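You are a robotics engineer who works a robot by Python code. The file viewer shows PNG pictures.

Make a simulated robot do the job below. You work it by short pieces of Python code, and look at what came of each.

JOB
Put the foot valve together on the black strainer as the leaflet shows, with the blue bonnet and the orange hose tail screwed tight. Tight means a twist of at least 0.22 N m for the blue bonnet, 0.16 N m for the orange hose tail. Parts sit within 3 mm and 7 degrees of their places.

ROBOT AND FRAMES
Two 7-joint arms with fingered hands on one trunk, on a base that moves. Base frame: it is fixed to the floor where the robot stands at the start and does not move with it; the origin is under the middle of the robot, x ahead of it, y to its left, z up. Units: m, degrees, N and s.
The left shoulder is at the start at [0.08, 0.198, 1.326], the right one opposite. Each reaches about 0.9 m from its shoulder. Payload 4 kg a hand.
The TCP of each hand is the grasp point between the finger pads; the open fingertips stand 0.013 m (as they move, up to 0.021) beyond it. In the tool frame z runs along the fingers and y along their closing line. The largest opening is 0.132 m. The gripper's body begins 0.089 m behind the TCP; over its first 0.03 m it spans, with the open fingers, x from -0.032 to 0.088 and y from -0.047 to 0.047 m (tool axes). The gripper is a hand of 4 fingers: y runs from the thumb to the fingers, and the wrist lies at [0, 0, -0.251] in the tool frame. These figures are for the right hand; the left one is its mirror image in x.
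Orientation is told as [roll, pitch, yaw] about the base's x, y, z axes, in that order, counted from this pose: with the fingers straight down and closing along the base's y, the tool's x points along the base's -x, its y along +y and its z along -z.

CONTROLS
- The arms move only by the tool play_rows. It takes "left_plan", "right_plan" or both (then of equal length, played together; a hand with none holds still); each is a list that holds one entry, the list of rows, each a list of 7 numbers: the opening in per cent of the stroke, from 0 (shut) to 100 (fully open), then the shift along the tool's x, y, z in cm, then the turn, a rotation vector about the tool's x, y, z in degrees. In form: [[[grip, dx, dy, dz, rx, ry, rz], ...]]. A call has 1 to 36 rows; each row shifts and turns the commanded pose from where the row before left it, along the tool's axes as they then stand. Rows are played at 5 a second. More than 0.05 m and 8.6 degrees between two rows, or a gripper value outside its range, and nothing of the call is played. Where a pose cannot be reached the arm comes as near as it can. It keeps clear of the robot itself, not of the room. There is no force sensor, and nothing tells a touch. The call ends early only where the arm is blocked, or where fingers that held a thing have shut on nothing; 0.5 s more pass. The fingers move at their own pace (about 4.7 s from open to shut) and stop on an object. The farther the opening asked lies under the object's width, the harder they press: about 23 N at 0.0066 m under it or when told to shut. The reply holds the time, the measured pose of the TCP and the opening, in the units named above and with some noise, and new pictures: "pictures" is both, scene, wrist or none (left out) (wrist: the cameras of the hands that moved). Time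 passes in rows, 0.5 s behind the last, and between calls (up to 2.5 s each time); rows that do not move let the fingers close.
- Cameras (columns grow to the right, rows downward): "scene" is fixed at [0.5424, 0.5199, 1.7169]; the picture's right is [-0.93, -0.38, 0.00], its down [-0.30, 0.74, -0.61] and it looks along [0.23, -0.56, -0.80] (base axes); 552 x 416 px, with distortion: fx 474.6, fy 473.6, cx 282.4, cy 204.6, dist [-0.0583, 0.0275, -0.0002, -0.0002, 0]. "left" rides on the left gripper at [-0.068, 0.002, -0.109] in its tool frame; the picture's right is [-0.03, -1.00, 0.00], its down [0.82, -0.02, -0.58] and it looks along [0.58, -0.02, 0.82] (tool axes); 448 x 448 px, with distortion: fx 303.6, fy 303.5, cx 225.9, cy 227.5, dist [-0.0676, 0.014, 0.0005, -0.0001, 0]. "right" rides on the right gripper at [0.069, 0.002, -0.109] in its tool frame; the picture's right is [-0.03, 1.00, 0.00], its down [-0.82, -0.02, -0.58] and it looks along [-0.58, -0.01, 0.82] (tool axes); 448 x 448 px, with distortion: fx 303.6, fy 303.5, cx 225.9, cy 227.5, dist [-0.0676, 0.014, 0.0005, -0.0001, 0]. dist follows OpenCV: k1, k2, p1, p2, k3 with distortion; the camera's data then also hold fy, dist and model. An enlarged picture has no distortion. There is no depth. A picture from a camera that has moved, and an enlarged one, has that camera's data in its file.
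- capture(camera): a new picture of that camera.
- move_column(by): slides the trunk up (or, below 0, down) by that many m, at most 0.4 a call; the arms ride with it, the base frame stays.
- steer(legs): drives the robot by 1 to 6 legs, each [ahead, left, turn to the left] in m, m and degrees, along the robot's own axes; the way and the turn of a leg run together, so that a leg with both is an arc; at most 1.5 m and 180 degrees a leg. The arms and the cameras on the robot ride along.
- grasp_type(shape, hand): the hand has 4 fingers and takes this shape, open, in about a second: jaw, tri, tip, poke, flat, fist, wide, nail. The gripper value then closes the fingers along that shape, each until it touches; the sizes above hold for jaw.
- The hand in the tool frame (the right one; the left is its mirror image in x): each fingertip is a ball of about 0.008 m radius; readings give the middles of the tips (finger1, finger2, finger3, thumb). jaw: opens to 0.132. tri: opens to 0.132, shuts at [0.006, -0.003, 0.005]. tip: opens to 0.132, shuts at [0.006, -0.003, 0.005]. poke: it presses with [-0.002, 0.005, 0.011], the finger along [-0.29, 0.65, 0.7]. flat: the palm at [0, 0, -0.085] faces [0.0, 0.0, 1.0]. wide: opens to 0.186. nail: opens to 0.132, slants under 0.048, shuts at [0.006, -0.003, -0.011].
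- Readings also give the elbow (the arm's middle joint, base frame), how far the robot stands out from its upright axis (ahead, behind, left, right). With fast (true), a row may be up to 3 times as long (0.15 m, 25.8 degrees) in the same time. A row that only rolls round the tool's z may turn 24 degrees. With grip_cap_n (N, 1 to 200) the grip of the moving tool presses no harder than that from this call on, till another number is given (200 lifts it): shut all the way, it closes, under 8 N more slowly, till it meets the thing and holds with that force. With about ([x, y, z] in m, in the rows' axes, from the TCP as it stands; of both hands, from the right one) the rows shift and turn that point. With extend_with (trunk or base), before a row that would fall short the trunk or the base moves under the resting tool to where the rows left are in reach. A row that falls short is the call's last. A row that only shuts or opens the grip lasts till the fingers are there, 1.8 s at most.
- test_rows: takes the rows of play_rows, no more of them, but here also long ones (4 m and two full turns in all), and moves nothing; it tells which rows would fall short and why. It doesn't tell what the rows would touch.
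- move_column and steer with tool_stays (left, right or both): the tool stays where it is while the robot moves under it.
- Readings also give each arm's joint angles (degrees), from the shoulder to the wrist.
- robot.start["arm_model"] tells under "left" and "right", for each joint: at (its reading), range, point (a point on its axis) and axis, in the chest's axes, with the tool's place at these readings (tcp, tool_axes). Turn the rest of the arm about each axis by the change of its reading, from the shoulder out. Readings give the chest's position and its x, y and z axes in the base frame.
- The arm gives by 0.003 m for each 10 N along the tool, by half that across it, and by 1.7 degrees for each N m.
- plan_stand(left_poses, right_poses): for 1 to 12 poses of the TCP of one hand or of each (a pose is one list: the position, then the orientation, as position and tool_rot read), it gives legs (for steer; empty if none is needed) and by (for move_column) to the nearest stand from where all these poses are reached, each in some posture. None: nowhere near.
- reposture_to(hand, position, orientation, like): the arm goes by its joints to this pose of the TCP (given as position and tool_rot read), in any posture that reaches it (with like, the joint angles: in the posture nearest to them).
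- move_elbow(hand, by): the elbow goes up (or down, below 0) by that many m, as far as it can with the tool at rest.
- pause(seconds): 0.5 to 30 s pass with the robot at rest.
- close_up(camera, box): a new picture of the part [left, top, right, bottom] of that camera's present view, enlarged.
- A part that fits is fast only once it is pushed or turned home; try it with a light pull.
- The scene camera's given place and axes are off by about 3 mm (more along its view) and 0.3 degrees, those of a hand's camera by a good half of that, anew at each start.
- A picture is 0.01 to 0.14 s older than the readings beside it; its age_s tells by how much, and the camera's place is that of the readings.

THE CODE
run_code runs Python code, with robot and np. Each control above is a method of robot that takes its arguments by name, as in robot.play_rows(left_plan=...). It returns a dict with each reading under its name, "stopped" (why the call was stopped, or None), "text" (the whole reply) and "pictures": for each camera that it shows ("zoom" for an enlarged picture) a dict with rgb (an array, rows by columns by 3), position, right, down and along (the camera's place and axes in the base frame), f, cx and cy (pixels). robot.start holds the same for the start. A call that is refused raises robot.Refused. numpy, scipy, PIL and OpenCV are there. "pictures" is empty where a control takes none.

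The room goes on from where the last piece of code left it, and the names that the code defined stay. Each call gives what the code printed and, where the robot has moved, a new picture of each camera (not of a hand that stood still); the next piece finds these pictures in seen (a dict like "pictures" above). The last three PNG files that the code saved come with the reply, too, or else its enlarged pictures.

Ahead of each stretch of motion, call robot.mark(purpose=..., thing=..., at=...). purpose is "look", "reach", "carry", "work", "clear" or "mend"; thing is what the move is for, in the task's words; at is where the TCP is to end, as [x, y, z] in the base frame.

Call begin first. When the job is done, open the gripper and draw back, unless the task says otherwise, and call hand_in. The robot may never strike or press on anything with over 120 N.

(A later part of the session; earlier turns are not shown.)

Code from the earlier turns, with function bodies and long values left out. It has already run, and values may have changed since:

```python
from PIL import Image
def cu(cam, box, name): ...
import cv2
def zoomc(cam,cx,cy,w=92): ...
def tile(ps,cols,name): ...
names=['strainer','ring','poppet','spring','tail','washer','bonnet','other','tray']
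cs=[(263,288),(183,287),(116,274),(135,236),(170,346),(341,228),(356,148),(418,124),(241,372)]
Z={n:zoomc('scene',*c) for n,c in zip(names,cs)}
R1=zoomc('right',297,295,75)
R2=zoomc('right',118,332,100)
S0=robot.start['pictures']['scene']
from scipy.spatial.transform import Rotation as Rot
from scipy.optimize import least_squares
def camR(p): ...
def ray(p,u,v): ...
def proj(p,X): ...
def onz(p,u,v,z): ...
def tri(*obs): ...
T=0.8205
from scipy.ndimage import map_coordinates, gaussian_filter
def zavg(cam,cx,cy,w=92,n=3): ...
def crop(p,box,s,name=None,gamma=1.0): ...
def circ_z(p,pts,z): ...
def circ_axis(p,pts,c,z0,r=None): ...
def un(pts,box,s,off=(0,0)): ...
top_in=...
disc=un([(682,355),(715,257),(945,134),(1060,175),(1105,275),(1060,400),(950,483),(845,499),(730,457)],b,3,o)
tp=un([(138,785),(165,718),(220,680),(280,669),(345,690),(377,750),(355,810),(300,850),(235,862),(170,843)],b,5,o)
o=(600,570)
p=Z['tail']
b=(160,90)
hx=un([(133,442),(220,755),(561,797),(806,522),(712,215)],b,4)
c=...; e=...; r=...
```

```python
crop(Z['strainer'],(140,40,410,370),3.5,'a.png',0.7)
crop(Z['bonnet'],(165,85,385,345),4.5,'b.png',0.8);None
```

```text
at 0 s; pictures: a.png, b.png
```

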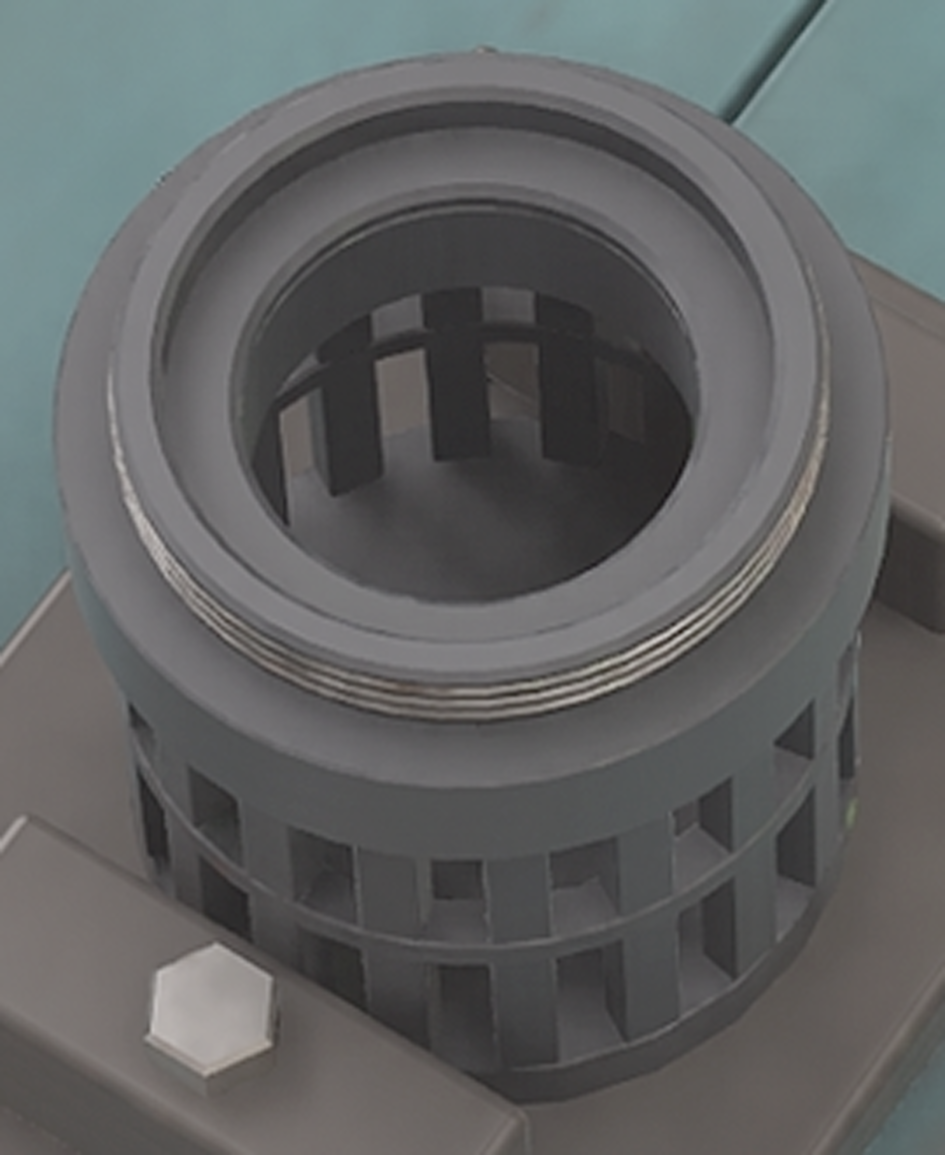

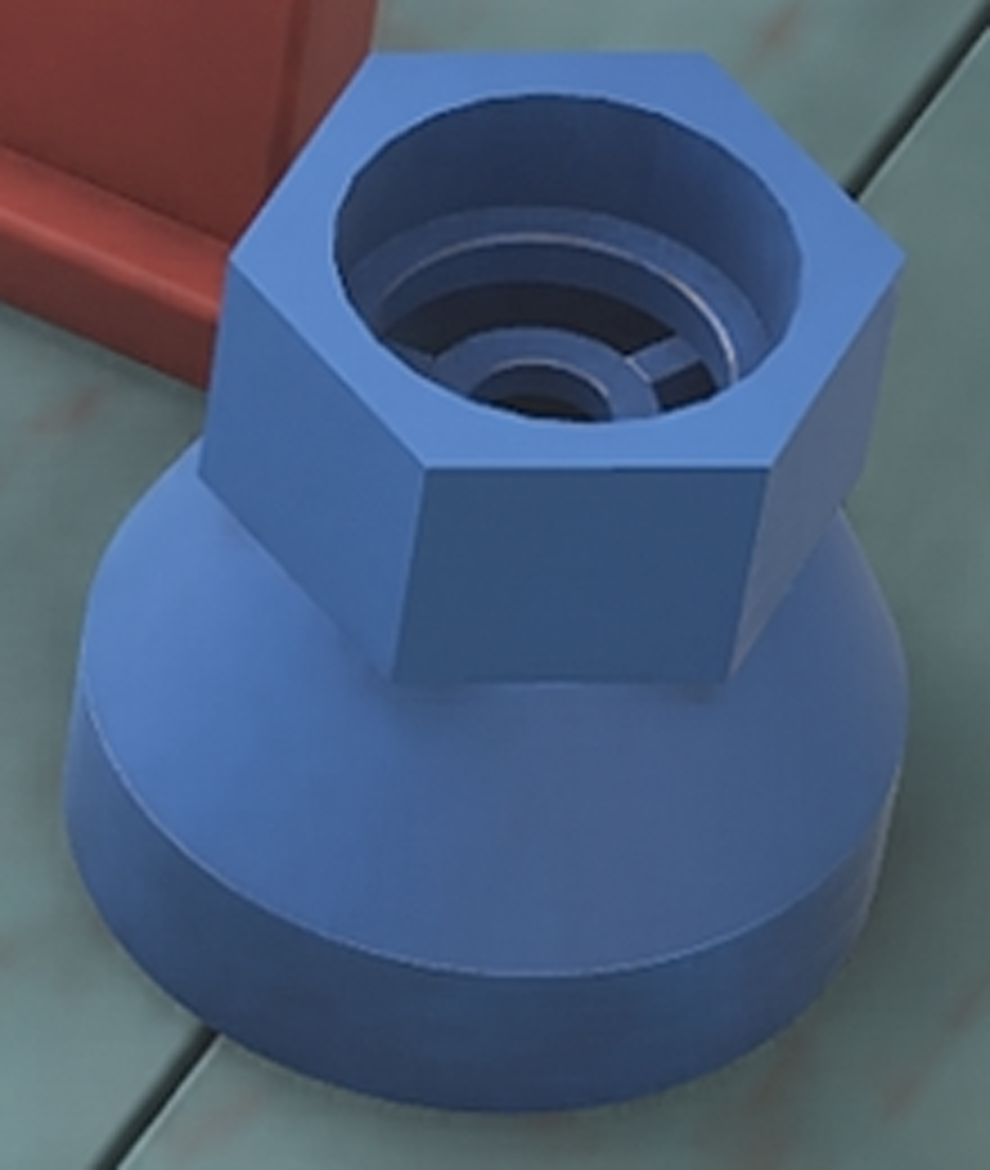

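```python
p=Z['strainer3']
pl=[onz(p,u/2,v/2,T+0.0095) for u,v in ((96,452),(577,745),(1013,125))]
print('plate',pl,(pl[0]+pl[2])/2, onz(p,577/2,772/2,T))
cS=((pl[0]+pl[2])/2)[:2]
p=Z['strainer'];b=(140,40)
rim_in=un([(149,370),(215,195),(340,108),(470,86),(620,118),(740,220),(786,370),(730,520),(610,612),(460,641),(300,600),(185,495)],b,3.5)
z,r,e=circ_axis(p,rim_in,cS,0.9);print('rim in',z,r,e)
c,r,e=circ_z(p,rim_in,z);print(c,r,e)
print('seat outer',circ_axis(p,un([(175,335),(260,200),(360,143),(470,126),(600,153),(700,225),(760,320)],b,3.5),c,0.9,0.0288))
print('seat inner',circ_axis(p,un([(228,400),(290,250),(470,182),(640,240),(705,385),(460,604),(600,565),(300,545)],b,3.5),c,0.9))
print('shoulder',circ_axis(p,un([(53,430),(150,195),(470,52),(720,120),(887,420),(800,635),(640,755),(460,787),(260,738),(110,600)],b,3.5),c,0.9))
print('thread low',circ_axis(p,un([(110,430),(200,620),(330,698),(460,718),(620,685),(750,595),(828,420)],b,3.5),c,0.9))
p=Z['bonnet'];b=(165,85)
bot=un([(64,790),(100,930),(215,1030),(370,1095),(510,1112),(680,1080),(820,970),(880,860)],b,4.5)
hx=un([(374,52),(231,260),(425,466),(770,466),(906,260),(708,52)],b,4.5)
print('bonnet bottom',circ_z(p,bot,T))
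for z in (0.893,0.895,0.897):
    c,r,e=circ_z(p,hx,z);print('hex',z,c,r,e,np.mean([np.degrees(np.arctan2(*(onz(p,*q,z)[:2]-c)[::-1]))%60 for q in hx]))
    print(' bottom',circ_axis(p,bot,c,T))
c,r,e=circ_z(p,hx,0.895)
print('hex low',circ_axis(p,un([(199,472),(393,680),(729,680)],b,4.5),c,0.87,r))
print('skirt top',circ_axis(p,un([(82,680),(130,795),(300,925),(540,976),(740,935),(870,820),(908,700)],b,4.5),c,0.87))
print('bore',circ_axis(p,un([(334,250),(400,135),(560,93),(720,135),(803,265),(740,372),(590,422),(420,380)],b,4.5),c,0.89))
print('seat',circ_axis(p,un([(360,275),(440,220),(540,204),(660,230),(750,300)],b,4.5),c,0.89,0.0217))
print('guide',circ_axis(p,un([(440,360),(490,333),(545,326),(610,345),(658,405)],b,4.5),c,0.89))
RS=robot.start['pictures']['right']
print('legs',onz(RS,368,124,0.0),onz(RS,45,70,0.0),onz(RS,405,130,0.0),onz(RS,368,124,0.05),onz(S0,412,230,0))
for yaw in (180,90,135):
    print(yaw,robot.plan_stand(left_poses=[[0.907,0.171,0.835,0,0,yaw],[1.045,0.206,0.88,0,0,yaw],[1.065,0.104,0.84,0,0,yaw],[0.749,0.112,0.92,0,0,yaw],[0.749,0.112,1.05,0,0,yaw],[0.86,0.3,0.86,0,0,yaw]]))
print(robot.plan_stand(right_poses=[[0.683,-0.326,0.88,0,0,0],[0.648,-0.091,0.84,0,0,0],[0.749,0.112,0.97,0,0,0],[0.749,0.112,1.08,0,0,0]]))
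```

```text
plate [array([0.81  , 0.1718, 0.83  ]), array([0.7133, 0.1891, 0.83  ]), array([0.6873, 0.0543, 0.83  ])] [0.7487 0.113  0.83  ] [0.7132 0.1899 0.8205]
rim in 0.9143171852447965 0.02931463005953006 0.00026813140499771046
[0.7488 0.1131] 0.02931518432238831 0.0002422003054749907
seat outer (np.float64(0.9072240599841905), 0.0288, np.float64(0.000510930181445831))
seat inner (np.float64(0.9086438913421334), np.float64(0.02225273825460722), np.float64(0.00022077201924026256))
shoulder (np.float64(0.9045563246044387), np.float64(0.03870316025693649), np.float64(0.00023100466648647063))
thread low (np.float64(0.9075166140655773), np.float64(0.03345373720499025), np.float64(9.257941176094692e-05))
bonnet bottom (array([ 0.6837, -0.3252]), np.float64(0.03888712017386433), np.float64(0.0004903483107526076))
hex 0.893 [ 0.6834 -0.3262] 0.030848430875592206 3.201126003130669e-05 22.04125482386226
 bottom (np.float64(0.8192947072640533), np.float64(0.03881939854476354), np.float64(0.0006016591150969857))
hex 0.895 [ 0.683  -0.3242] 0.030773546955519347 3.193355336781347e-05 22.041254823862175
 bottom (np.float64(0.8214736253083698), np.float64(0.03872516526210151), np.float64(0.0006001986001914925))
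hex 0.897 [ 0.6827 -0.3221] 0.030698663035446324 3.1855846704289213e-05 22.041254823862158
 bottom (np.float64(0.8236525416058305), np.float64(0.03863093108069276), np.float64(0.0005987380852862851))
hex low (np.float64(0.8673508242808328), np.float64(0.030773546955519347), np.float64(0.00011270517770616359))
skirt top (np.float64(0.8405548622023782), np.float64(0.03886389413952551), np.float64(0.00021016238208129253))
bore (np.float64(0.895186142663342), np.float64(0.021264136951951555), np.float64(0.0004380949017481126))
seat (np.float64(0.8801720103956654), 0.0217, np.float64(0.0005874622927808636))
guide (np.float64(1.7168999999932293), np.float64(0.8557144845760518), np.float64(2.515241074402663e-14))
legs [0.6843 0.3332 0.    ] [ 0.4732 -0.7811  0.    ] [0.7069 0.4788 0.    ] [0.6693 0.31   0.05  ] [ 0.4538 -0.7748 -0.    ]
180 {'stopped': None, 'text': 'legs: [[0.525, 0.0, 0.0]]\nby: 0.1', 'legs': [[0.525, 0.0, 0.0]], 'by': 0.1, 'pictures': {}}
90 {'stopped': None, 'text': 'legs: [[0.525, 0.0, 0.0]]\nby: 0.1', 'legs': [[0.525, 0.0, 0.0]], 'by': 0.1, 'pictures': {}}
135 {'stopped': None, 'text': 'legs: [[0.525, 0.0, 0.0]]\nby: 0.1', 'legs': [[0.525, 0.0, 0.0]], 'by': 0.1, 'pictures': {}}
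{'stopped': None, 'text': 'legs: [[0.225, 0.075, 0.0]]\nby: 0.0', 'legs': [[0.225, 0.075, 0.0]], 'by': 0.0, 'pictures': {}}
at 0 s; pictures: scene
```

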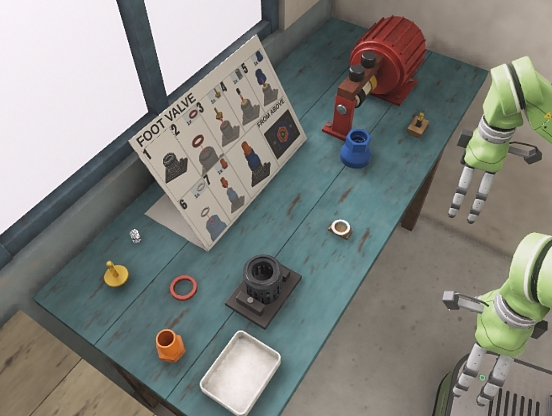

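```python
AM=robot.start['arm_model']
def fk(hand,q,full=False):
    m=AM[hand];R=np.eye(3);t=np.zeros(3);pts=[]
    for i in range(7):
        a=np.array(m['axis'][i]);a=a/np.linalg.norm(a);pt=np.array(m['point'][i])
        pts.append(R@pt+t)
        Ri=Rot.from_rotvec(a*np.radians(q[i]-m['at'][i])).as_matrix()
        t=R@(pt-Ri@pt)+t;R=R@Ri
    P=R@np.array(m['tcp'])+t;A=R@np.array(m['tool_axes']).T
    return (P,A,np.array(pts)) if full else (P,A)
R0=np.diag([-1.,1,-1])
def rpy(r,p,y): return Rot.from_euler('xyz',[r,p,y],degrees=True).as_matrix()@R0
def Rz(a): return Rot.from_euler('z',a,degrees=True).as_matrix()
def ik(hand,P,A,base,q0=None,free7=False):
    # base=(x,y,heading,chestz)
    B=Rz(base[2]);Pl=B.T@(np.array(P)-np.array([base[0],base[1],base[3]]));Al=B.T@A
    rg=np.array(AM[hand]['range'],float)
    if free7: rg[6]=[-600,600]
    q0=np.array(AM[hand]['at'] if q0 is None else q0,float);q0=np.clip(q0,rg[:,0]+1,rg[:,1]-1)
    def f(q):
        p,a=fk(hand,q);return np.r_[(p-Pl)*1000,np.degrees(Rot.from_matrix(a@Al.T).as_rotvec())*3,(q-q0)*0.003]
    s=least_squares(f,q0,bounds=(rg[:,0],rg[:,1]),max_nfev=60)
    return s.x,np.linalg.norm(s.fun[:6])
for dz in (-0.6,-0.55,-0.5,-0.45,-0.4,-0.35,-0.3,-0.25):
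    row=[]
    for r in (0.15,0.2,0.25,0.3,0.35,0.4,0.45,0.5,0.55,0.6):
        q,e=ik('left',[0.0785+r,0.1976,dz],rpy(0,0,180),(0,0,0,0),q0=[0,-40,60,60,106,150,20],free7=True)
        row.append('%5.1f'%e)
    print(dz,' '.join(row))
LS=robot.start['pictures']['left']
for z in (0.2,0.25,0.3): print([onz(LS,*uv,z) for uv in ((270,108),(200,170),(352,170),(227,200),(315,203))])
```

```text
-0.6   0.0   0.0   0.0   0.0   0.0   0.0   0.0   0.0   1.8  29.1
-0.55   0.0   0.0   0.0   0.0   0.0   0.0   0.0   0.0   0.0  13.5
-0.5   0.0   0.0   0.0   0.0   0.0   0.0   0.0   0.0   0.0   0.9
-0.45   0.0   0.0   0.0   0.0   0.0   0.0   0.0   0.0   0.0   0.0
-0.4   0.0   0.0   0.0   0.0   0.0   0.0   0.0   0.0   0.0   0.0
-0.35  16.4  10.8   0.0   0.0   0.0   0.0   0.0   0.0   0.0   0.0
-0.3  41.1  37.7  21.9  22.3  18.7   5.4   0.0   0.0   0.0   0.0
-0.25  67.4  62.8  48.9  46.6  44.6  33.9   5.7   0.0   0.0   0.0
[array([0.2127, 0.0264, 0.2   ]), array([0.0149, 0.2301, 0.2   ]), array([ 0.0295, -0.2592,  0.2   ]), array([-0.0934,  0.1409,  0.2   ]), array([-0.097 , -0.1618,  0.2   ])]
[array([0.2245, 0.0337, 0.25  ]), array([0.0377, 0.226 , 0.25  ]), array([ 0.0515, -0.2359,  0.25  ]), array([-0.0646,  0.1418,  0.25  ]), array([-0.0679, -0.144 ,  0.25  ])]
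[array([0.2363, 0.041 , 0.3   ]), array([0.0605, 0.222 , 0.3   ]), array([ 0.0735, -0.2127,  0.3   ]), array([-0.0357,  0.1427,  0.3   ]), array([-0.0389, -0.1262,  0.3   ])]
at 0 s; pictures: none, as the robot has not moved
```

```python
st=robot.start
def pose(r,h): return np.array(r[h+'_position']),rpy(*r[h+'_tool_rot'])
def draw(p,curves=(),pts=(),s=2,name=None,gamma=1.0):
    im=cv2.resize((255*(p['rgb']/255.)**gamma).astype(np.uint8),None,fx=s,fy=s,interpolation=cv2.INTER_CUBIC)
    for C in curves:
        uv=(proj(p,C)+0.5)*s-0.5
        cv2.polylines(im,[np.round(uv*16).astype(np.int32)],False,(0,255,0),1,cv2.LINE_AA,4)
    for X in pts:
        uv=(proj(p,X)[0]+0.5)*s-0.5
        cv2.circle(im,tuple(np.round(uv*16).astype(int)),40,(255,0,255),-1,cv2.LINE_AA,4)
    if name: Image.fromarray(im).save(name)
    return im
def circle(c,z,r,a0=0,a1=360,n=90):
    a=np.radians(np.linspace(a0,a1,n));return np.c_[c[0]+r*np.cos(a),c[1]+r*np.sin(a),np.full(n,z)]
def ball(p,X,r=0.008):
    d=X-np.array(p['position']);d/=np.linalg.norm(d);e1=np.cross(d,[0.3,0.5,1]);e1/=np.linalg.norm(e1);e2=np.cross(d,e1)
    a=np.linspace(0,2*np.pi,50);return X+r*(np.outer(np.cos(a),e1)+np.outer(np.sin(a),e2))
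def tipsW(r,h):
    P,A=pose(r,h);return P+np.array(r[h+'_fingertips'])@A.T
ims=[]
for h,c in (('right',(490,140)),('left',(490,325))):
    p=zavg('scene',440,c[1],220)
    P,A=pose(st,h)
    ims.append(draw(p,[ball(p,X) for X in tipsW(st,h)],[st['pictures'][h]['position'],P,P-0.251*A[:,2],P-0.089*A[:,2]],s=2)[:,500:])
tile(ims,2,'a.png')
HR=zavg('scene',468,198,92);HL=zavg('scene',480,381,92)
tile([draw(HR,[ball(HR,X) for X in tipsW(st,'right')],s=1.3),draw(HL,[ball(HL,X) for X in tipsW(st,'left')],s=1.3)],2,'b.png')
tile([draw(RS,[ball(RS,X) for X in tipsW(st,'right')],s=1.6),draw(LS,[ball(LS,X) for X in tipsW(st,'left')],s=1.6)],2,'c.png')
```

```text
at 0 s; pictures: a.png, b.png, c.png
```

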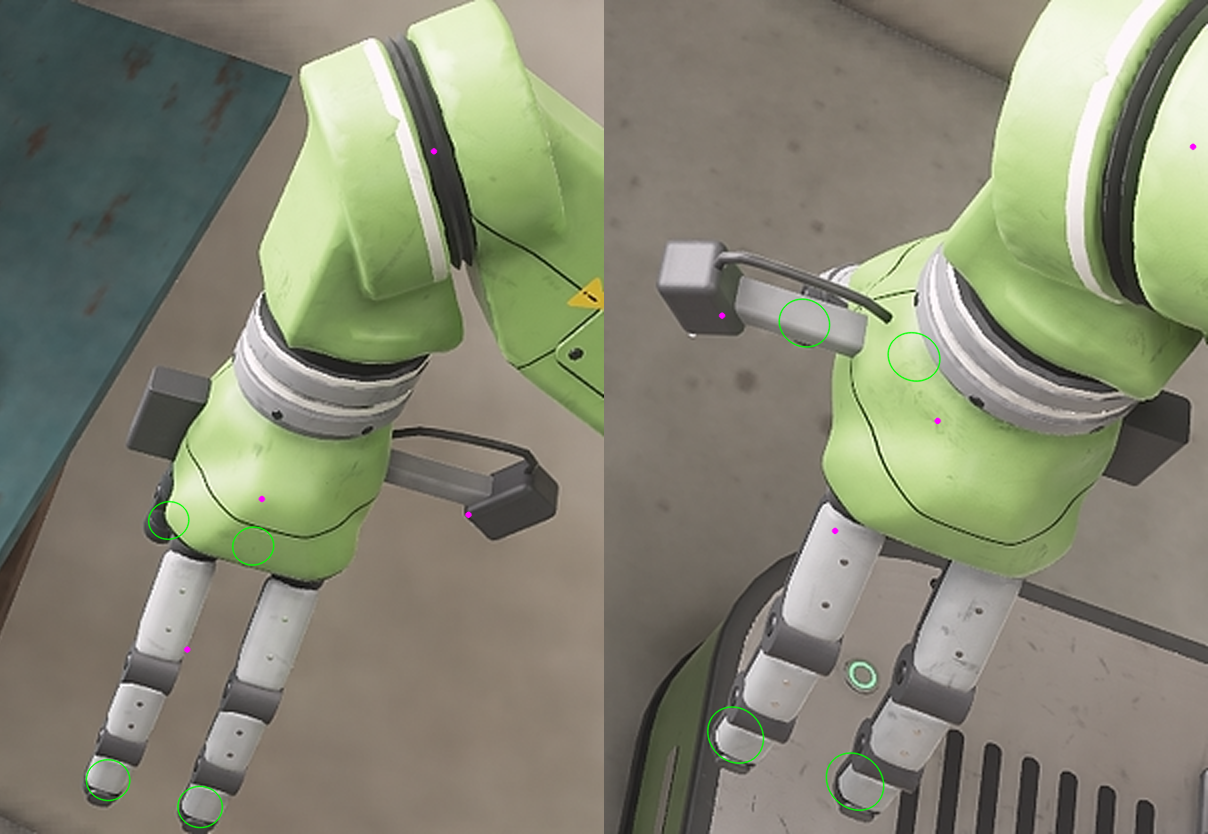

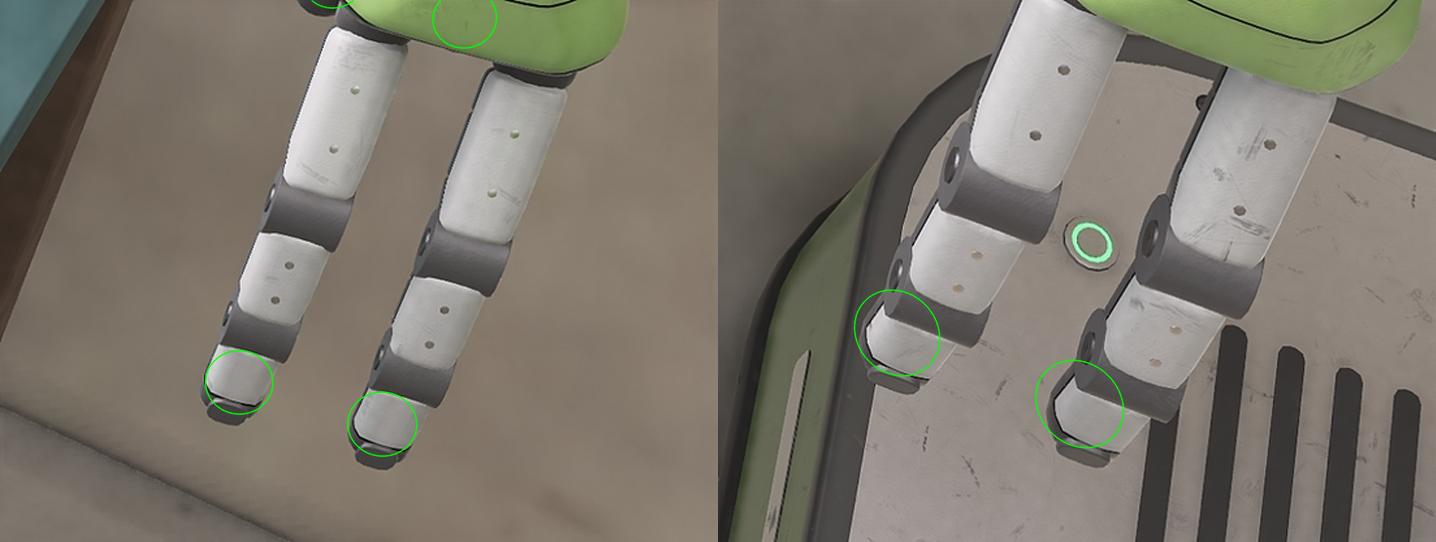

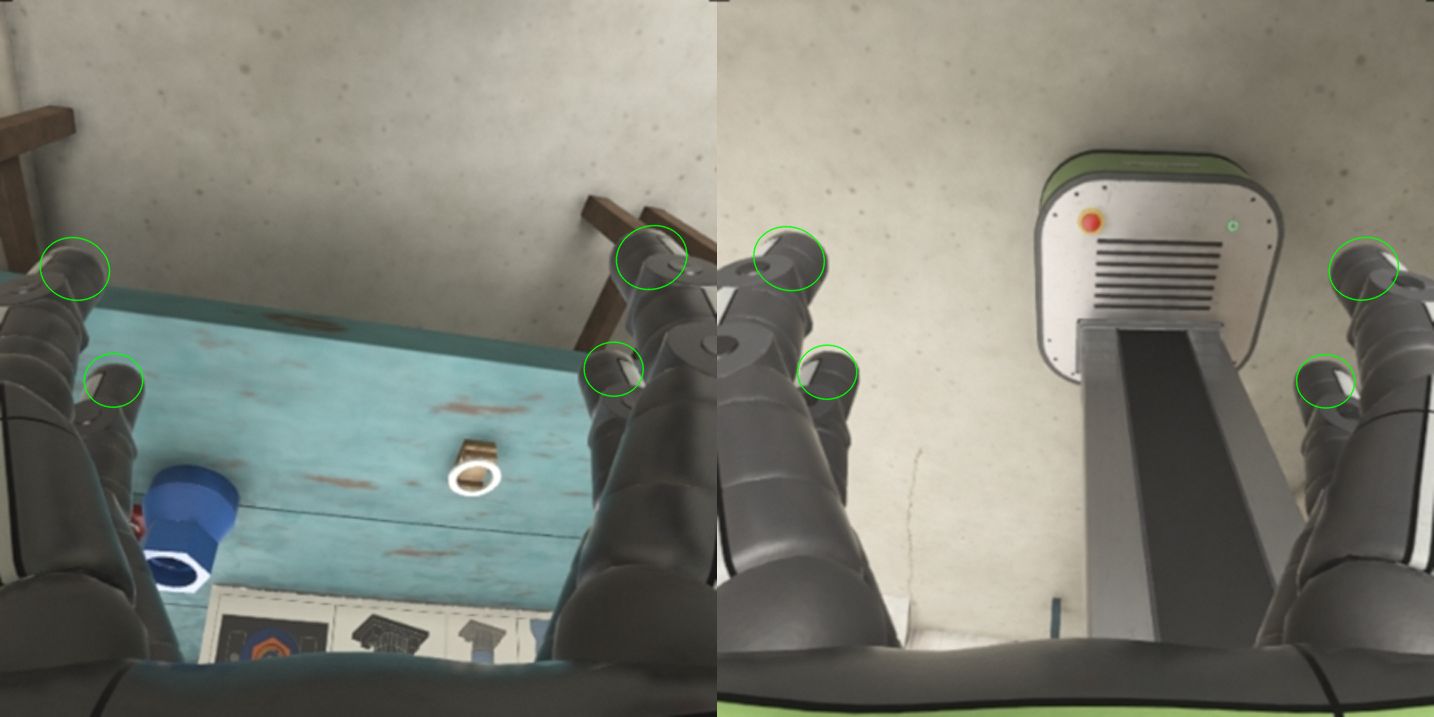

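```python
for base in [(0.45,0.02,-11,1.43),(0.44,0.035,-16,1.43)]:
    print(base)
    for n,P in dict(ring=[0.907,0.171,0.835],pop=[1.046,0.206,0.885],spring=[1.065,0.104,0.845],S=[0.749,0.113,0.93],Shigh=[0.749,0.113,1.06],tail=[0.86,0.3,0.845]).items():
        q,e=ik('left',P,rpy(0,0,0),base,free7=True);print(' L',n,q.round(0),round(e,1))
    for n,P in dict(bon=[0.683,-0.325,0.885],wash=[0.648,-0.091,0.84],S=[0.749,0.113,0.97],Shigh=[0.749,0.113,1.07]).items():
        q,e=ik('right',P,rpy(0,0,0),base,free7=True);print(' R',n,q.round(0),round(e,1))
    d=Rz(base[2]).T@np.array([0.675-base[0],0.32-base[1],0]);print(' leg in robot frame',d)
```

```text
(0.45, 0.02, -11, 1.43)
 L ring [   6.  -24.   50.   60.  147.  105. -118.] 0.0
 L pop [  12.   10.   37.   43.  145.  109. -126.] 0.0
 L spring [   0.   24.   22.   34.  151.   96. -108.] 0.0
 L S [ -14.  -58.   58.   98.  138.  123. -107.] 0.0
 L Shigh [ -14.  -65.   77.  106.  106.  164. -139.] 0.0
 L tail [  30.  -32.   55.   65.  146.  106. -143.] 0.0
 R bon [ 24. -53.  63.  81. 144. 111.  19.] 0.0
 R wash [-43. -46.  36.  98. 146. 106.  88.] 0.0
 R S [-60. -14.  55.  67. 127. 139.  86.] 0.0
 R Shigh [-60. -17.  76.  60. 106. 164.  65.] 0.0
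 leg in robot frame [0.1636 0.3374 0.    ]
(0.44, 0.035, -16, 1.43)
 L ring [  11.  -25.   51.   61.  147.  105. -118.] 0.0
 L pop [  16.    8.   38.   43.  145.  110. -126.] 0.0
 L spring [   5.   22.   24.   35.  151.   97. -108.] 0.0
 L S [ -11.  -58.   58.   99.  138.  123. -106.] 0.0
 L Shigh [ -11.  -66.   76.  107.  106.  164. -138.] 0.0
 L tail [  34.  -34.   56.   66.  146.  106. -142.] 0.0
 R bon [ 18. -47.  63.  75. 143. 113.  19.] 0.0
 R wash [-41. -41.  33.  98. 145. 109.  80.] 0.0
 R S [-61. -12.  54.  65. 128. 137.  83.] 0.0
 R Shigh [-61. -14.  73.  59. 106. 164.  61.] 0.0
 leg in robot frame [0.1473 0.3387 0.    ]
at 0 s; pictures: none, as the robot has not moved
```

```python
print([onz(S0,713/2,137/2,z) for z in (0.96,1.0,1.04)])
robot.mark(purpose='reach',thing='red ring',at=[0.82,0.06,1.087])
r=robot.move_column(by=0.1)
print(r['text'])
```

```text
[array([ 0.7478, -0.4966,  0.96  ]), array([ 0.737 , -0.4429,  1.    ]), array([ 0.7261, -0.3892,  1.04  ])]
clock: 1.8
left_position: [0.3579, 0.1555, 1.0866]
left_tool_rot: [0.0, -0.1, 0.0]
left_finger_gap: 0.1318
left_shape: jaw
left_fingertips: [[-0.018, 0.0741, 0.0049], [0.0179, 0.0741, 0.0052], [0.0176, -0.0741, 0.0053], [-0.0187, -0.0727, 0.0054]]
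left_joint angles: [-8.7, -57.2, 95.6, 79.6, 106.3, 163.3, -155.0]
left_elbow: [0.0717, 0.1976, 1.2225]
right_position: [0.4235, -0.1796, 1.0872]
right_tool_rot: [-0.1, 0.0, -0.1]
right_finger_gap: 0.1318
right_shape: jaw
right_fingertips: [[0.0177, 0.0739, 0.0049], [-0.0176, 0.0739, 0.0054], [-0.0177, -0.0744, 0.005], [0.0179, -0.0735, 0.0055]]
right_joint angles: [-3.1, -37.7, 93.2, 62.5, 105.9, 163.8, 19.0]
right_elbow: [0.1351, -0.1955, 1.2258]
trunk travel left (down, up): [-0.836, 0.004]
robot x, y, heading: [-0.0021, -0.0013, 0.1]
stands out: [0.48, 0.275, 0.279, 0.275]
chest position: [0.0013, -0.0004, 1.4262]
chest axes: [[1.0, 0.0, -0.0012], [0.0, 1.0, 0.0], [0.0012, 0.0, 1.0]]
at 2 s; pictures: scene, right, left
```

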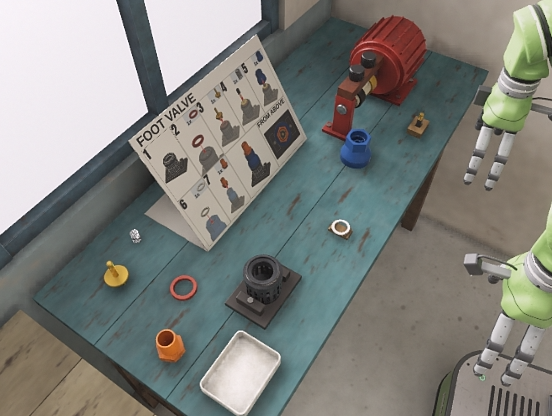

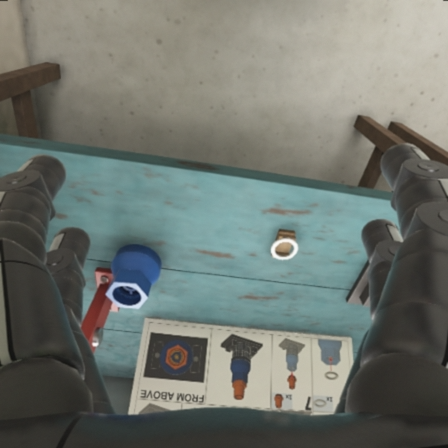

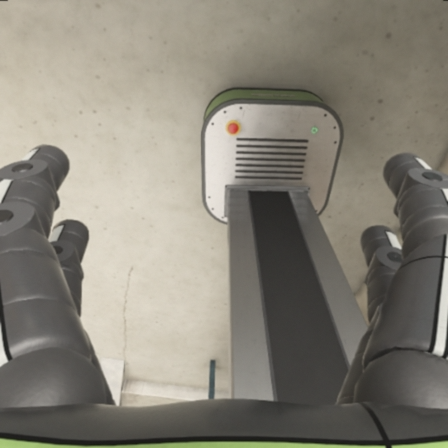

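```python
r_col=r
V1=dict(full=seen['right'],washer=zavg('right',284,246,75),bonnet=zavg('right',134,277,85))
a=zavg('right',177,358,75);b_=zavg('right',241,366,80);c_=zavg('right',290,372,75);d_=zavg('right',328,374,75)
tile([np.rot90(x['rgb'],2) for x in (a,b_,c_,d_)],2,'a.png')
tile([V1['washer'],V1['bonnet']],2,'b.png')
for i in range(4):
    rr=robot.capture(camera='right');print(rr['pictures']['right']['position'],rr['pictures']['right']['along'],[k for k in rr.keys()])
print(tri((RS,368,124),(V1['full'],359,116)),tri((RS,364,134),(V1['full'],355,126)))
```

```text
[ 0.3546 -0.1771  1.198 ] [ 0.5762 -0.0136 -0.8173] ['stopped', 'text', 'taken', 'pictures']
[ 0.3546 -0.1771  1.198 ] [ 0.5762 -0.0136 -0.8173] ['stopped', 'text', 'taken', 'pictures']
[ 0.3546 -0.1771  1.198 ] [ 0.5762 -0.0136 -0.8173] ['stopped', 'text', 'taken', 'pictures']
[ 0.3546 -0.1771  1.198 ] [ 0.5762 -0.0136 -0.8173] ['stopped', 'text', 'taken', 'pictures']
(array([0.6751, 0.3239, 0.0236]), [np.float64(0.0026453151147401506), np.float64(0.0026453151147401376)]) (array([0.7154, 0.3208, 0.0146]), [np.float64(0.0013796023067830213), np.float64(0.0013796023067829159)])
at 2 s; pictures: a.png, b.png
```

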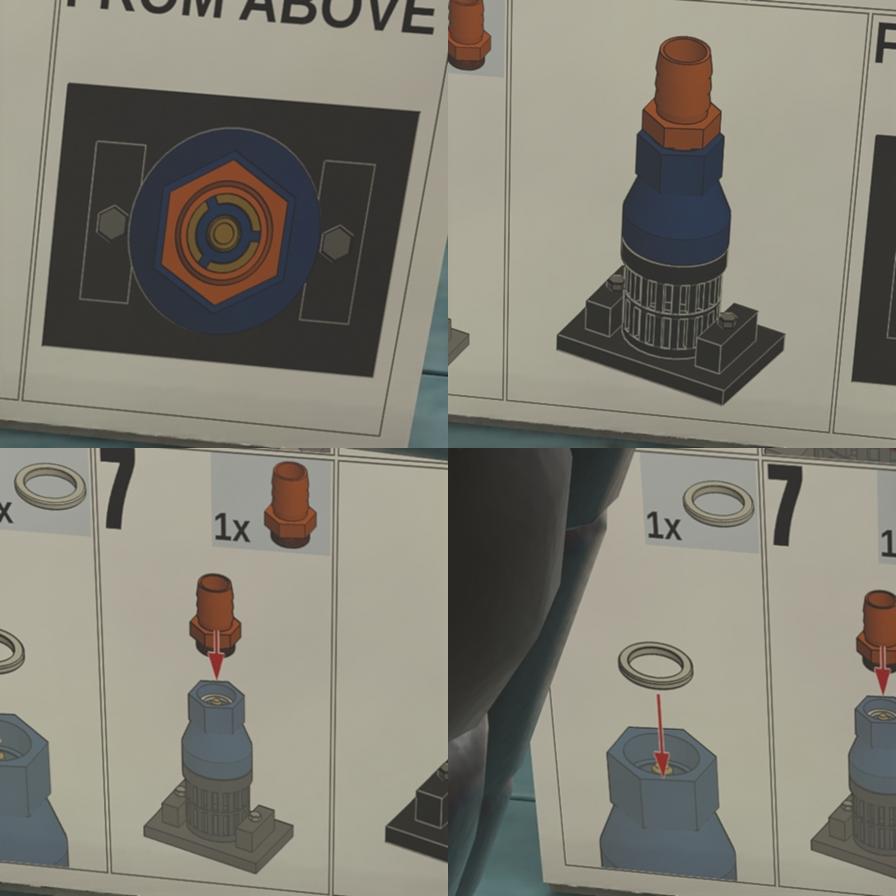

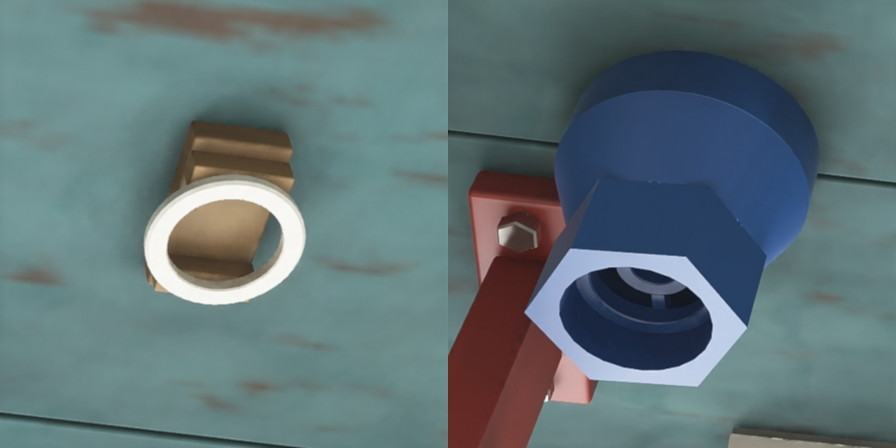

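```python
robot.mark(purpose='reach',thing='red ring',at=[0.82,0.06,1.087])
r=robot.steer(legs=[[0.435,0.07,-16]])
print(r['text']);r_st=r
```

```text
clock: 5.0
left_position: [0.8227, 0.0614, 1.0875]
left_tool_rot: [0.0, -0.2, -15.8]
left_finger_gap: 0.1318
left_shape: jaw
left_fingertips: [[-0.018, 0.0741, 0.0049], [0.0179, 0.0741, 0.0052], [0.0176, -0.0741, 0.0053], [-0.0187, -0.0727, 0.0054]]
left_joint angles: [-8.7, -57.4, 95.7, 79.8, 106.0, 163.7, -155.3]
left_elbow: [0.5628, 0.179, 1.2262]
right_position: [0.7969, -0.2777, 1.0876]
right_tool_rot: [0.0, -0.1, -15.7]
right_finger_gap: 0.1318
right_shape: jaw
right_fingertips: [[0.0177, 0.0739, 0.0049], [-0.0176, 0.0739, 0.0054], [-0.0177, -0.0744, 0.005], [0.0179, -0.0735, 0.0055]]
right_joint angles: [-3.1, -37.9, 93.3, 62.6, 105.8, 163.9, 19.0]
right_elbow: [0.5185, -0.2139, 1.226]
trunk travel left (down, up): [-0.833, 0.007]
robot x, y, heading: [0.4389, 0.0085, -15.8]
stands out: [0.477, 0.275, 0.278, 0.275]
chest position: [0.4381, 0.0076, 1.4265]
chest axes: [[0.9626, -0.2709, 0.001], [0.2709, 0.9626, 0.0004], [-0.0011, -0.0001, 1.0]]
at 5 s; pictures: scene, right, left
```

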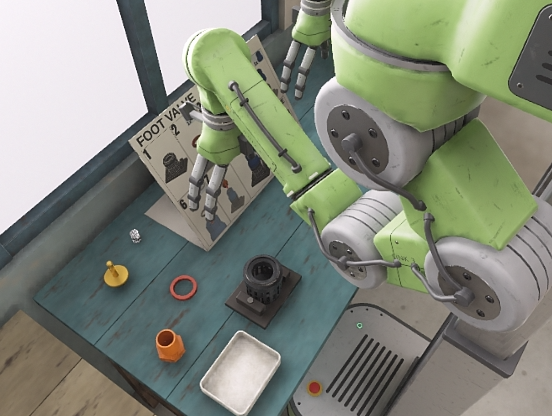

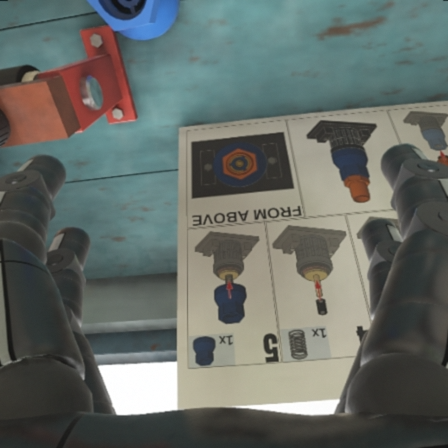

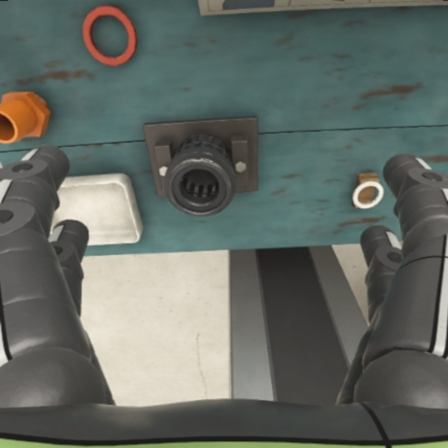

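```python
V2=dict(full=seen['left'],fullR=seen['right'],strainer=zavg('left',201,166,125),rim=zavg('left',200,183,80),ring=zavg('left',109,39,76),tail=zavg('left',38,117,75),washer=zavg('left',368,192,75))
tile([V2[k] for k in ('strainer','ring','tail','washer')],2,'a.png')
a=zavg('right',228,275,110);b_=zavg('right',315,272,110);c_=zavg('right',345,162,110);d_=zavg('right',240,165,100)
tile([np.rot90(x['rgb'],2) for x in (b_,a,c_,d_)],2,'b.png')
draw(V2['rim'],[circle(cS,0.9143,0.0293)],s=2,name='c.png',gamma=0.6);None
```

```text
at 5 s; pictures: a.png, b.png, c.png
```

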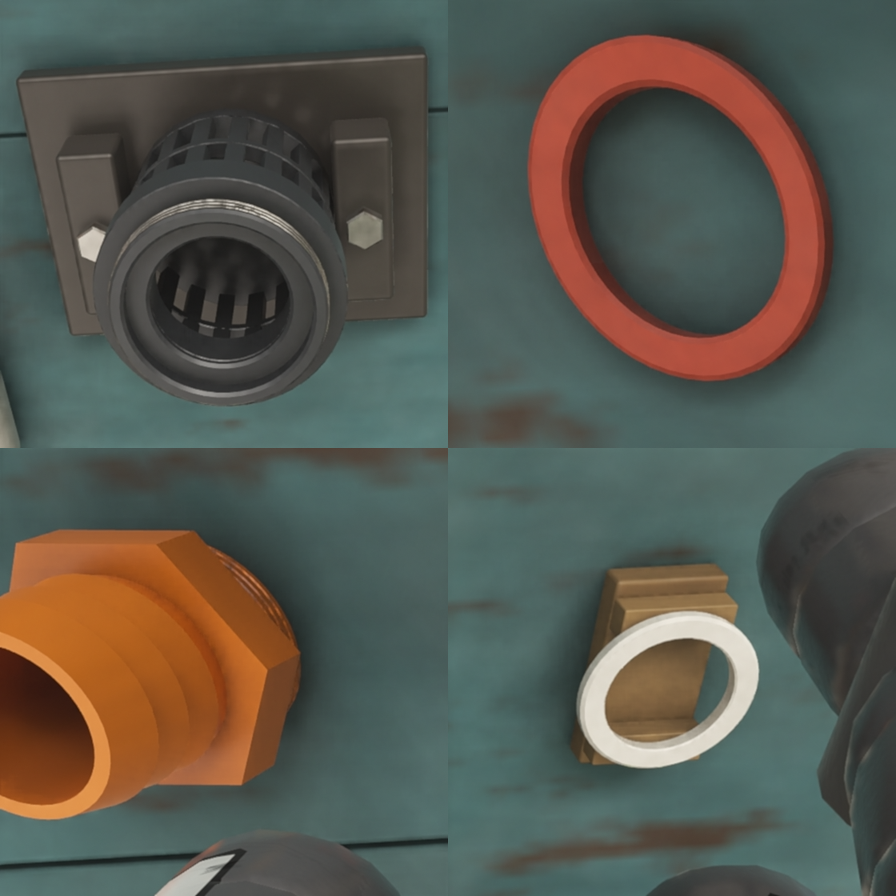

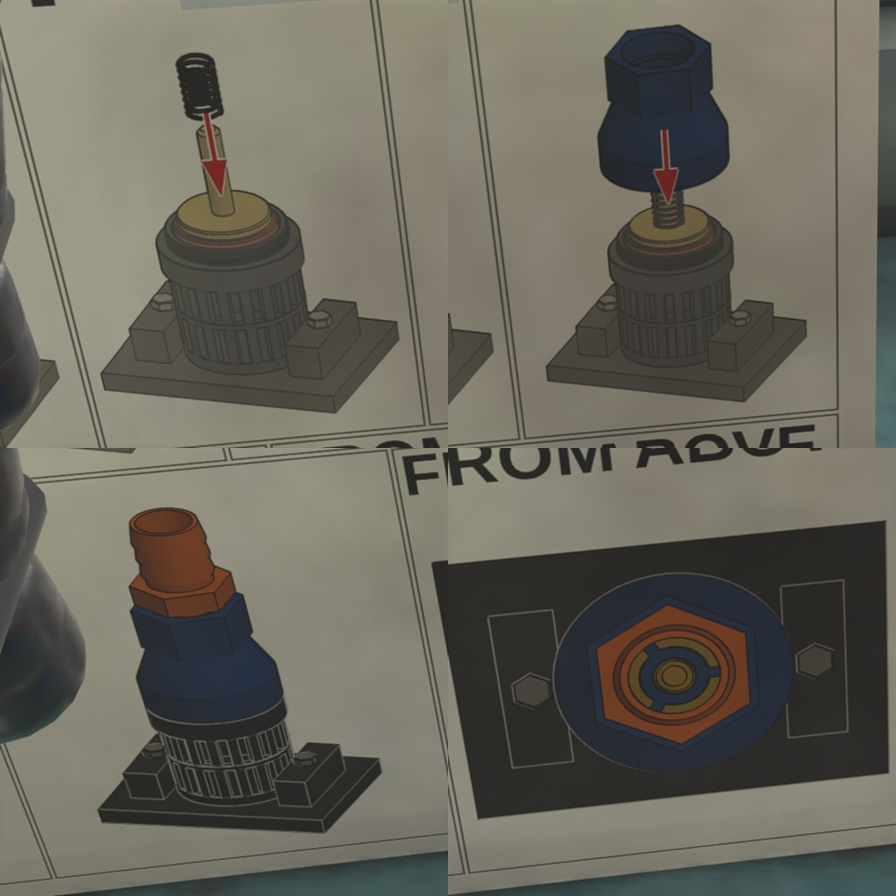

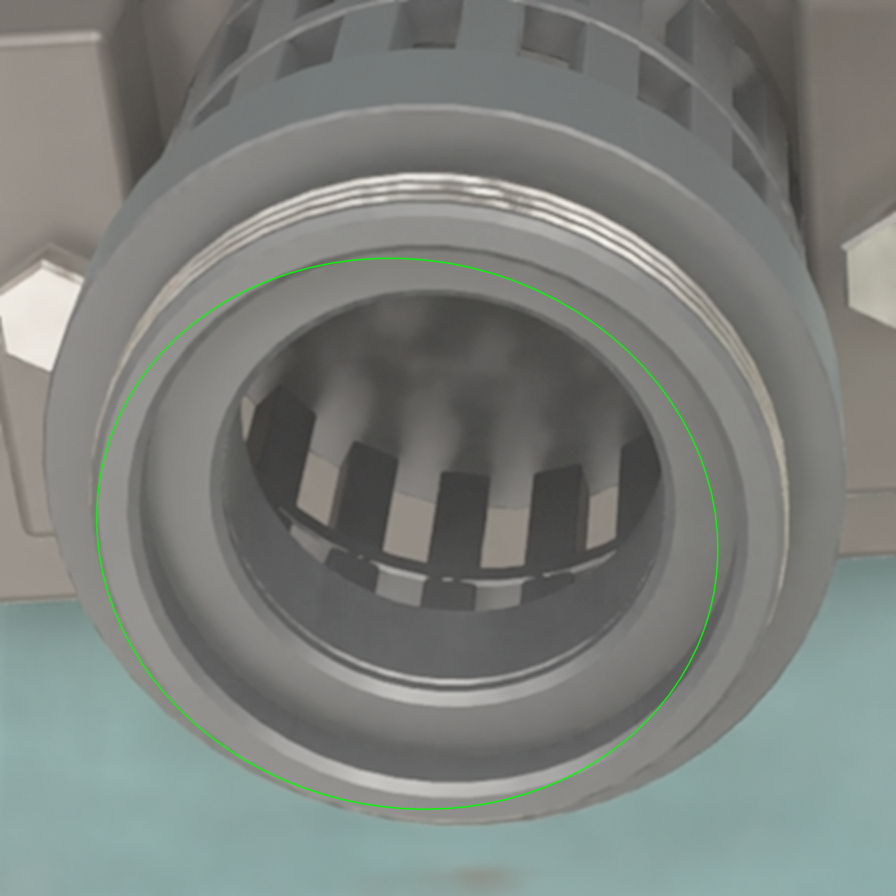

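```python
CORR={c:np.zeros(6) for c in ('scene','left','right')}
def cor(cam,p,x=None):
    x=CORR[cam] if x is None else x
    Rc=camR(p);q=dict(p)
    q['position']=np.array(p['position'])+Rc.T@x[:3]
    Rn=(Rc.T@Rot.from_rotvec(x[3:]).as_matrix()).T
    q['right'],q['down'],q['along']=Rn;return q
PO=[];CO=[]
def addp(cam,p,d):
    for n,uv in d.items(): PO.append((cam,p,n,np.array(uv,float)))
def addc(cam,p,n,pts): CO.append((cam,p,n,np.array(pts,float)))
# bonnet hex corners (named by azimuth)
hx=un([(374,52),(231,260),(425,466),(770,466),(906,260),(708,52)],(165,85),4.5)
addp('scene',Z['bonnet'],dict(zip(['b322','b22','b82','b142','b202','b262'],hx)))
addp('right',R2,dict(b142=(668-448,281),b82=(734-448,342),b22=(686-448,390)))
addp('right',V1['bonnet'],dict(b142=(686-448,256),b82=(747-448,327),b22=(699-448,386),b322=(591-448,379),b262=(525-448,312),b202=(571-448,249)))
hx=un([(133,442),(220,755),(561,797),(806,522),(712,215)],(160,90),4)
addp('scene',Z['tail'],dict(zip(['t15','t75','t135','t195','t255'],hx)))
addp('left',V2['tail'],dict(t195=(242,785-448),t255=(269,669-448),t315=(160,543-448),t15=(16,544-448)))
addp('scene',Z['strainer3'],dict(p1=(96/2,452/2),p2=(577/2,745/2),p3=(1013/2,125/2),bolt=(401/2-.25,416/2-.25)))
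addp('left',V2['strainer'],dict(p1=(19,79),p2=(72,333),p3=(426,316),bolt=(95.5,246)))
addc('scene',Z['washer'],'w_in',un([(757,775),(800,700),(885,670),(985,702),(1037,790),(1000,868),(905,899),(805,868)],(190,140),3.5,(600,570)))
addc('right',R1,'w_in',[(150,256),(170,220),(232,199),(275,210),(291,237),(270,275),(210,295),(165,283)])
addc('right',V1['washer'],'w_in',[(167,248),(185,214),(232,198),(270,210),(283,237),(266,273),(218,290),(180,277)])
addc('left',V2['washer'],'w_in',[(u-448,v-448) for u,v in [(606,708),(630,660),(690,638),(722,650),(734,678),(712,724),(652,749),(618,736)]])
addc('scene',Z['strainer'],'rim',rim_in)
addc('left',V2['rim'],'rim',un([(128,505),(180,360),(290,273),(420,246),(570,281),(690,385),(748,540),(700,685),(590,773),(455,797),(290,757),(175,650)],(0,0),2))
addc('scene',Z['ring'],'r_in',un([(322,108),(240,127),(170,182),(128,262),(400,122),(455,170),(476,240),(440,335),(350,408),(265,423),(180,395)],(180,120),3))
addc('left',V2['ring'],'r_in',[(u-448,v) for u,v in [(569,185),(590,118),(650,86),(720,110),(770,175),(786,240),(765,308),(705,338),(635,313),(585,250)]])
def snap(p,C,w=3,sig=0.8,mode='abs'):
    # move projected curve points along their normals to the strongest colour edge
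    uv=proj(p,C);t=np.gradient(uv,axis=0);t/=np.linalg.norm(t,axis=1)[:,None];n=np.c_[t[:,1],-t[:,0]]
    im=gaussian_filter(p['rgb'].astype(float),(sig,sig,0));s=np.arange(-w,w+0.01,0.1);out=[];G=[]
    H,W=im.shape[:2]
    for a,b in zip(uv,n):
        xy=a+np.outer(s,b)
        if xy.min()<1 or xy[:,0].max()>W-2 or xy[:,1].max()>H-2: continue
        v=np.stack([map_coordinates(im[...,k],[xy[:,1],xy[:,0]],order=2,prefilter=False) for k in range(3)],1)
        g=np.linalg.norm(np.gradient(v,0.1,axis=0),axis=1);i=g.argmax()
        if 0<i<len(s)-1: out.append(xy[i]);G.append(g[i])
    return np.array(out),np.array(G)
CI={'w_in':[0.649,-0.092,0.838,0.015],'rim':[0.749,0.111,0.914,0.0293],'r_in':[0.907,0.17,0.8275,0.02]}
def onzv(p,pts,z): return np.array([onz(p,u,v,z) for u,v in pts])
def cres(p,pts,c):
    Rc=camR(p);o=np.array(p['position'])
    if p.get('dist') is not None: d=np.array([ray(p,u,v)[1] for u,v in pts])
    else: d=np.c_[(pts[:,0]-p['cx'])/p['f'],(pts[:,1]-p['cy'])/p['f'],np.ones(len(pts))]@Rc
    P=o+d*((c[2]-o[2])/d[:,2])[:,None]
    return np.linalg.norm(P[:,:2]-c[:2],axis=1)-c[3]
def bundle(verbose=True):
    pn=sorted({o[2] for o in PO if sum(q[2]==o[2] for q in PO)>1});cn=sorted({o[2] for o in CO})
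    X0=[tri(*[(o[1],*o[3]) for o in PO if o[2]==n])[0] for n in pn]
    cams=['scene','left','right']
    x0=np.r_[np.concatenate([CORR[c] for c in cams]),np.ravel(X0),np.ravel([CI[n] for n in cn])]
    def f(x):
        cx={c:x[6*i:6*i+6] for i,c in enumerate(cams)};X=x[18:18+3*len(pn)].reshape(-1,3);C=x[18+3*len(pn):].reshape(-1,4);res=[]
        for cam,p,n,uv in PO:
            if n in pn:
                q=cor(cam,p,cx[cam]);Xn=X[pn.index(n)]
                res+=list((proj(q,Xn)[0]-uv)*np.linalg.norm(Xn-q['position'])/p['f']/(0.0006 if n[0]=='p' else 0.00025))
        for cam,p,n,pts in CO:
            res+=list(cres(cor(cam,p,cx[cam]),pts,C[cn.index(n)])/0.0003*np.sqrt(10/len(pts)))
        res+=list(cx['scene']/np.r_[0.002,0.002,0.004,[np.radians(0.2)]*3])
        for c in cams[1:]: res+=list(cx[c]/np.r_[0.0011,0.0011,0.002,[np.radians(0.11)]*3])
        return np.array(res)
    s=least_squares(f,x0,x_scale=0.001,loss='soft_l1',f_scale=2)
    for i,c in enumerate(cams): CORR[c]=s.x[6*i:6*i+6]
    sd=np.sqrt(np.diag(np.linalg.inv(s.jac.T@s.jac)))
    X=dict(zip(pn,s.x[18:18+3*len(pn)].reshape(-1,3)));C=dict(zip(cn,s.x[18+3*len(pn):].reshape(-1,4)))
    if verbose:
        for i,c in enumerate(cams): print(c,CORR[c][:3]*1000,np.degrees(CORR[c][3:]),'sd',sd[6*i:6*i+3]*1000)
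        print('rms',np.sqrt(np.mean(s.fun**2)),np.abs(s.fun).max());print(X);print(C);print(sd[18+3*len(pn):].reshape(-1,4)*1000)
    CI.update(C);return X,C
BX,BC=bundle()
```

```text
scene [ 0.6812 -0.7508  1.4794] [ 0.1405 -0.0655 -0.0542] sd [1.5308 1.688  2.1934]
left [-0.753  -0.07   -2.5906] [-0.0344 -0.0006  0.0092] sd [0.9473 0.9511 1.405 ]
right [-0.2952 -0.7458  0.5192] [0.0175 0.1924 0.2367] sd [0.9472 1.0965 1.246 ]
rms 0.6900239413501296 2.2455084875688724
{'b142': array([ 0.661 , -0.3102,  0.8943]), 'b202': array([ 0.6569, -0.3409,  0.8943]), 'b22': array([ 0.7139, -0.317 ,  0.8946]), 'b262': array([ 0.6812, -0.3598,  0.8945]), 'b322': array([ 0.7097, -0.3479,  0.8948]), 'b82': array([ 0.6897, -0.2984,  0.8945]), 'bolt': array([0.7586, 0.1558, 0.8608]), 'p1': array([0.8112, 0.1688, 0.8311]), 'p2': array([0.7148, 0.187 , 0.8322]), 'p3': array([0.6887, 0.0519, 0.8323]), 't15': array([0.8886, 0.3034, 0.8487]), 't195': array([0.8353, 0.2887, 0.8486]), 't255': array([0.8551, 0.2691, 0.8482])}
{'r_in': array([0.9078, 0.1683, 0.8291, 0.0204]), 'rim': array([0.7501, 0.1104, 0.9156, 0.0293]), 'w_in': array([ 0.65  , -0.0937,  0.8399,  0.015 ])}
[[1.3031 1.129  1.5858 0.0894]
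 [1.077  0.9871 1.2246 0.0982]
 [1.0829 0.9595 1.2931 0.0587]]
at 5 s; pictures: none, as the robot has not moved
```

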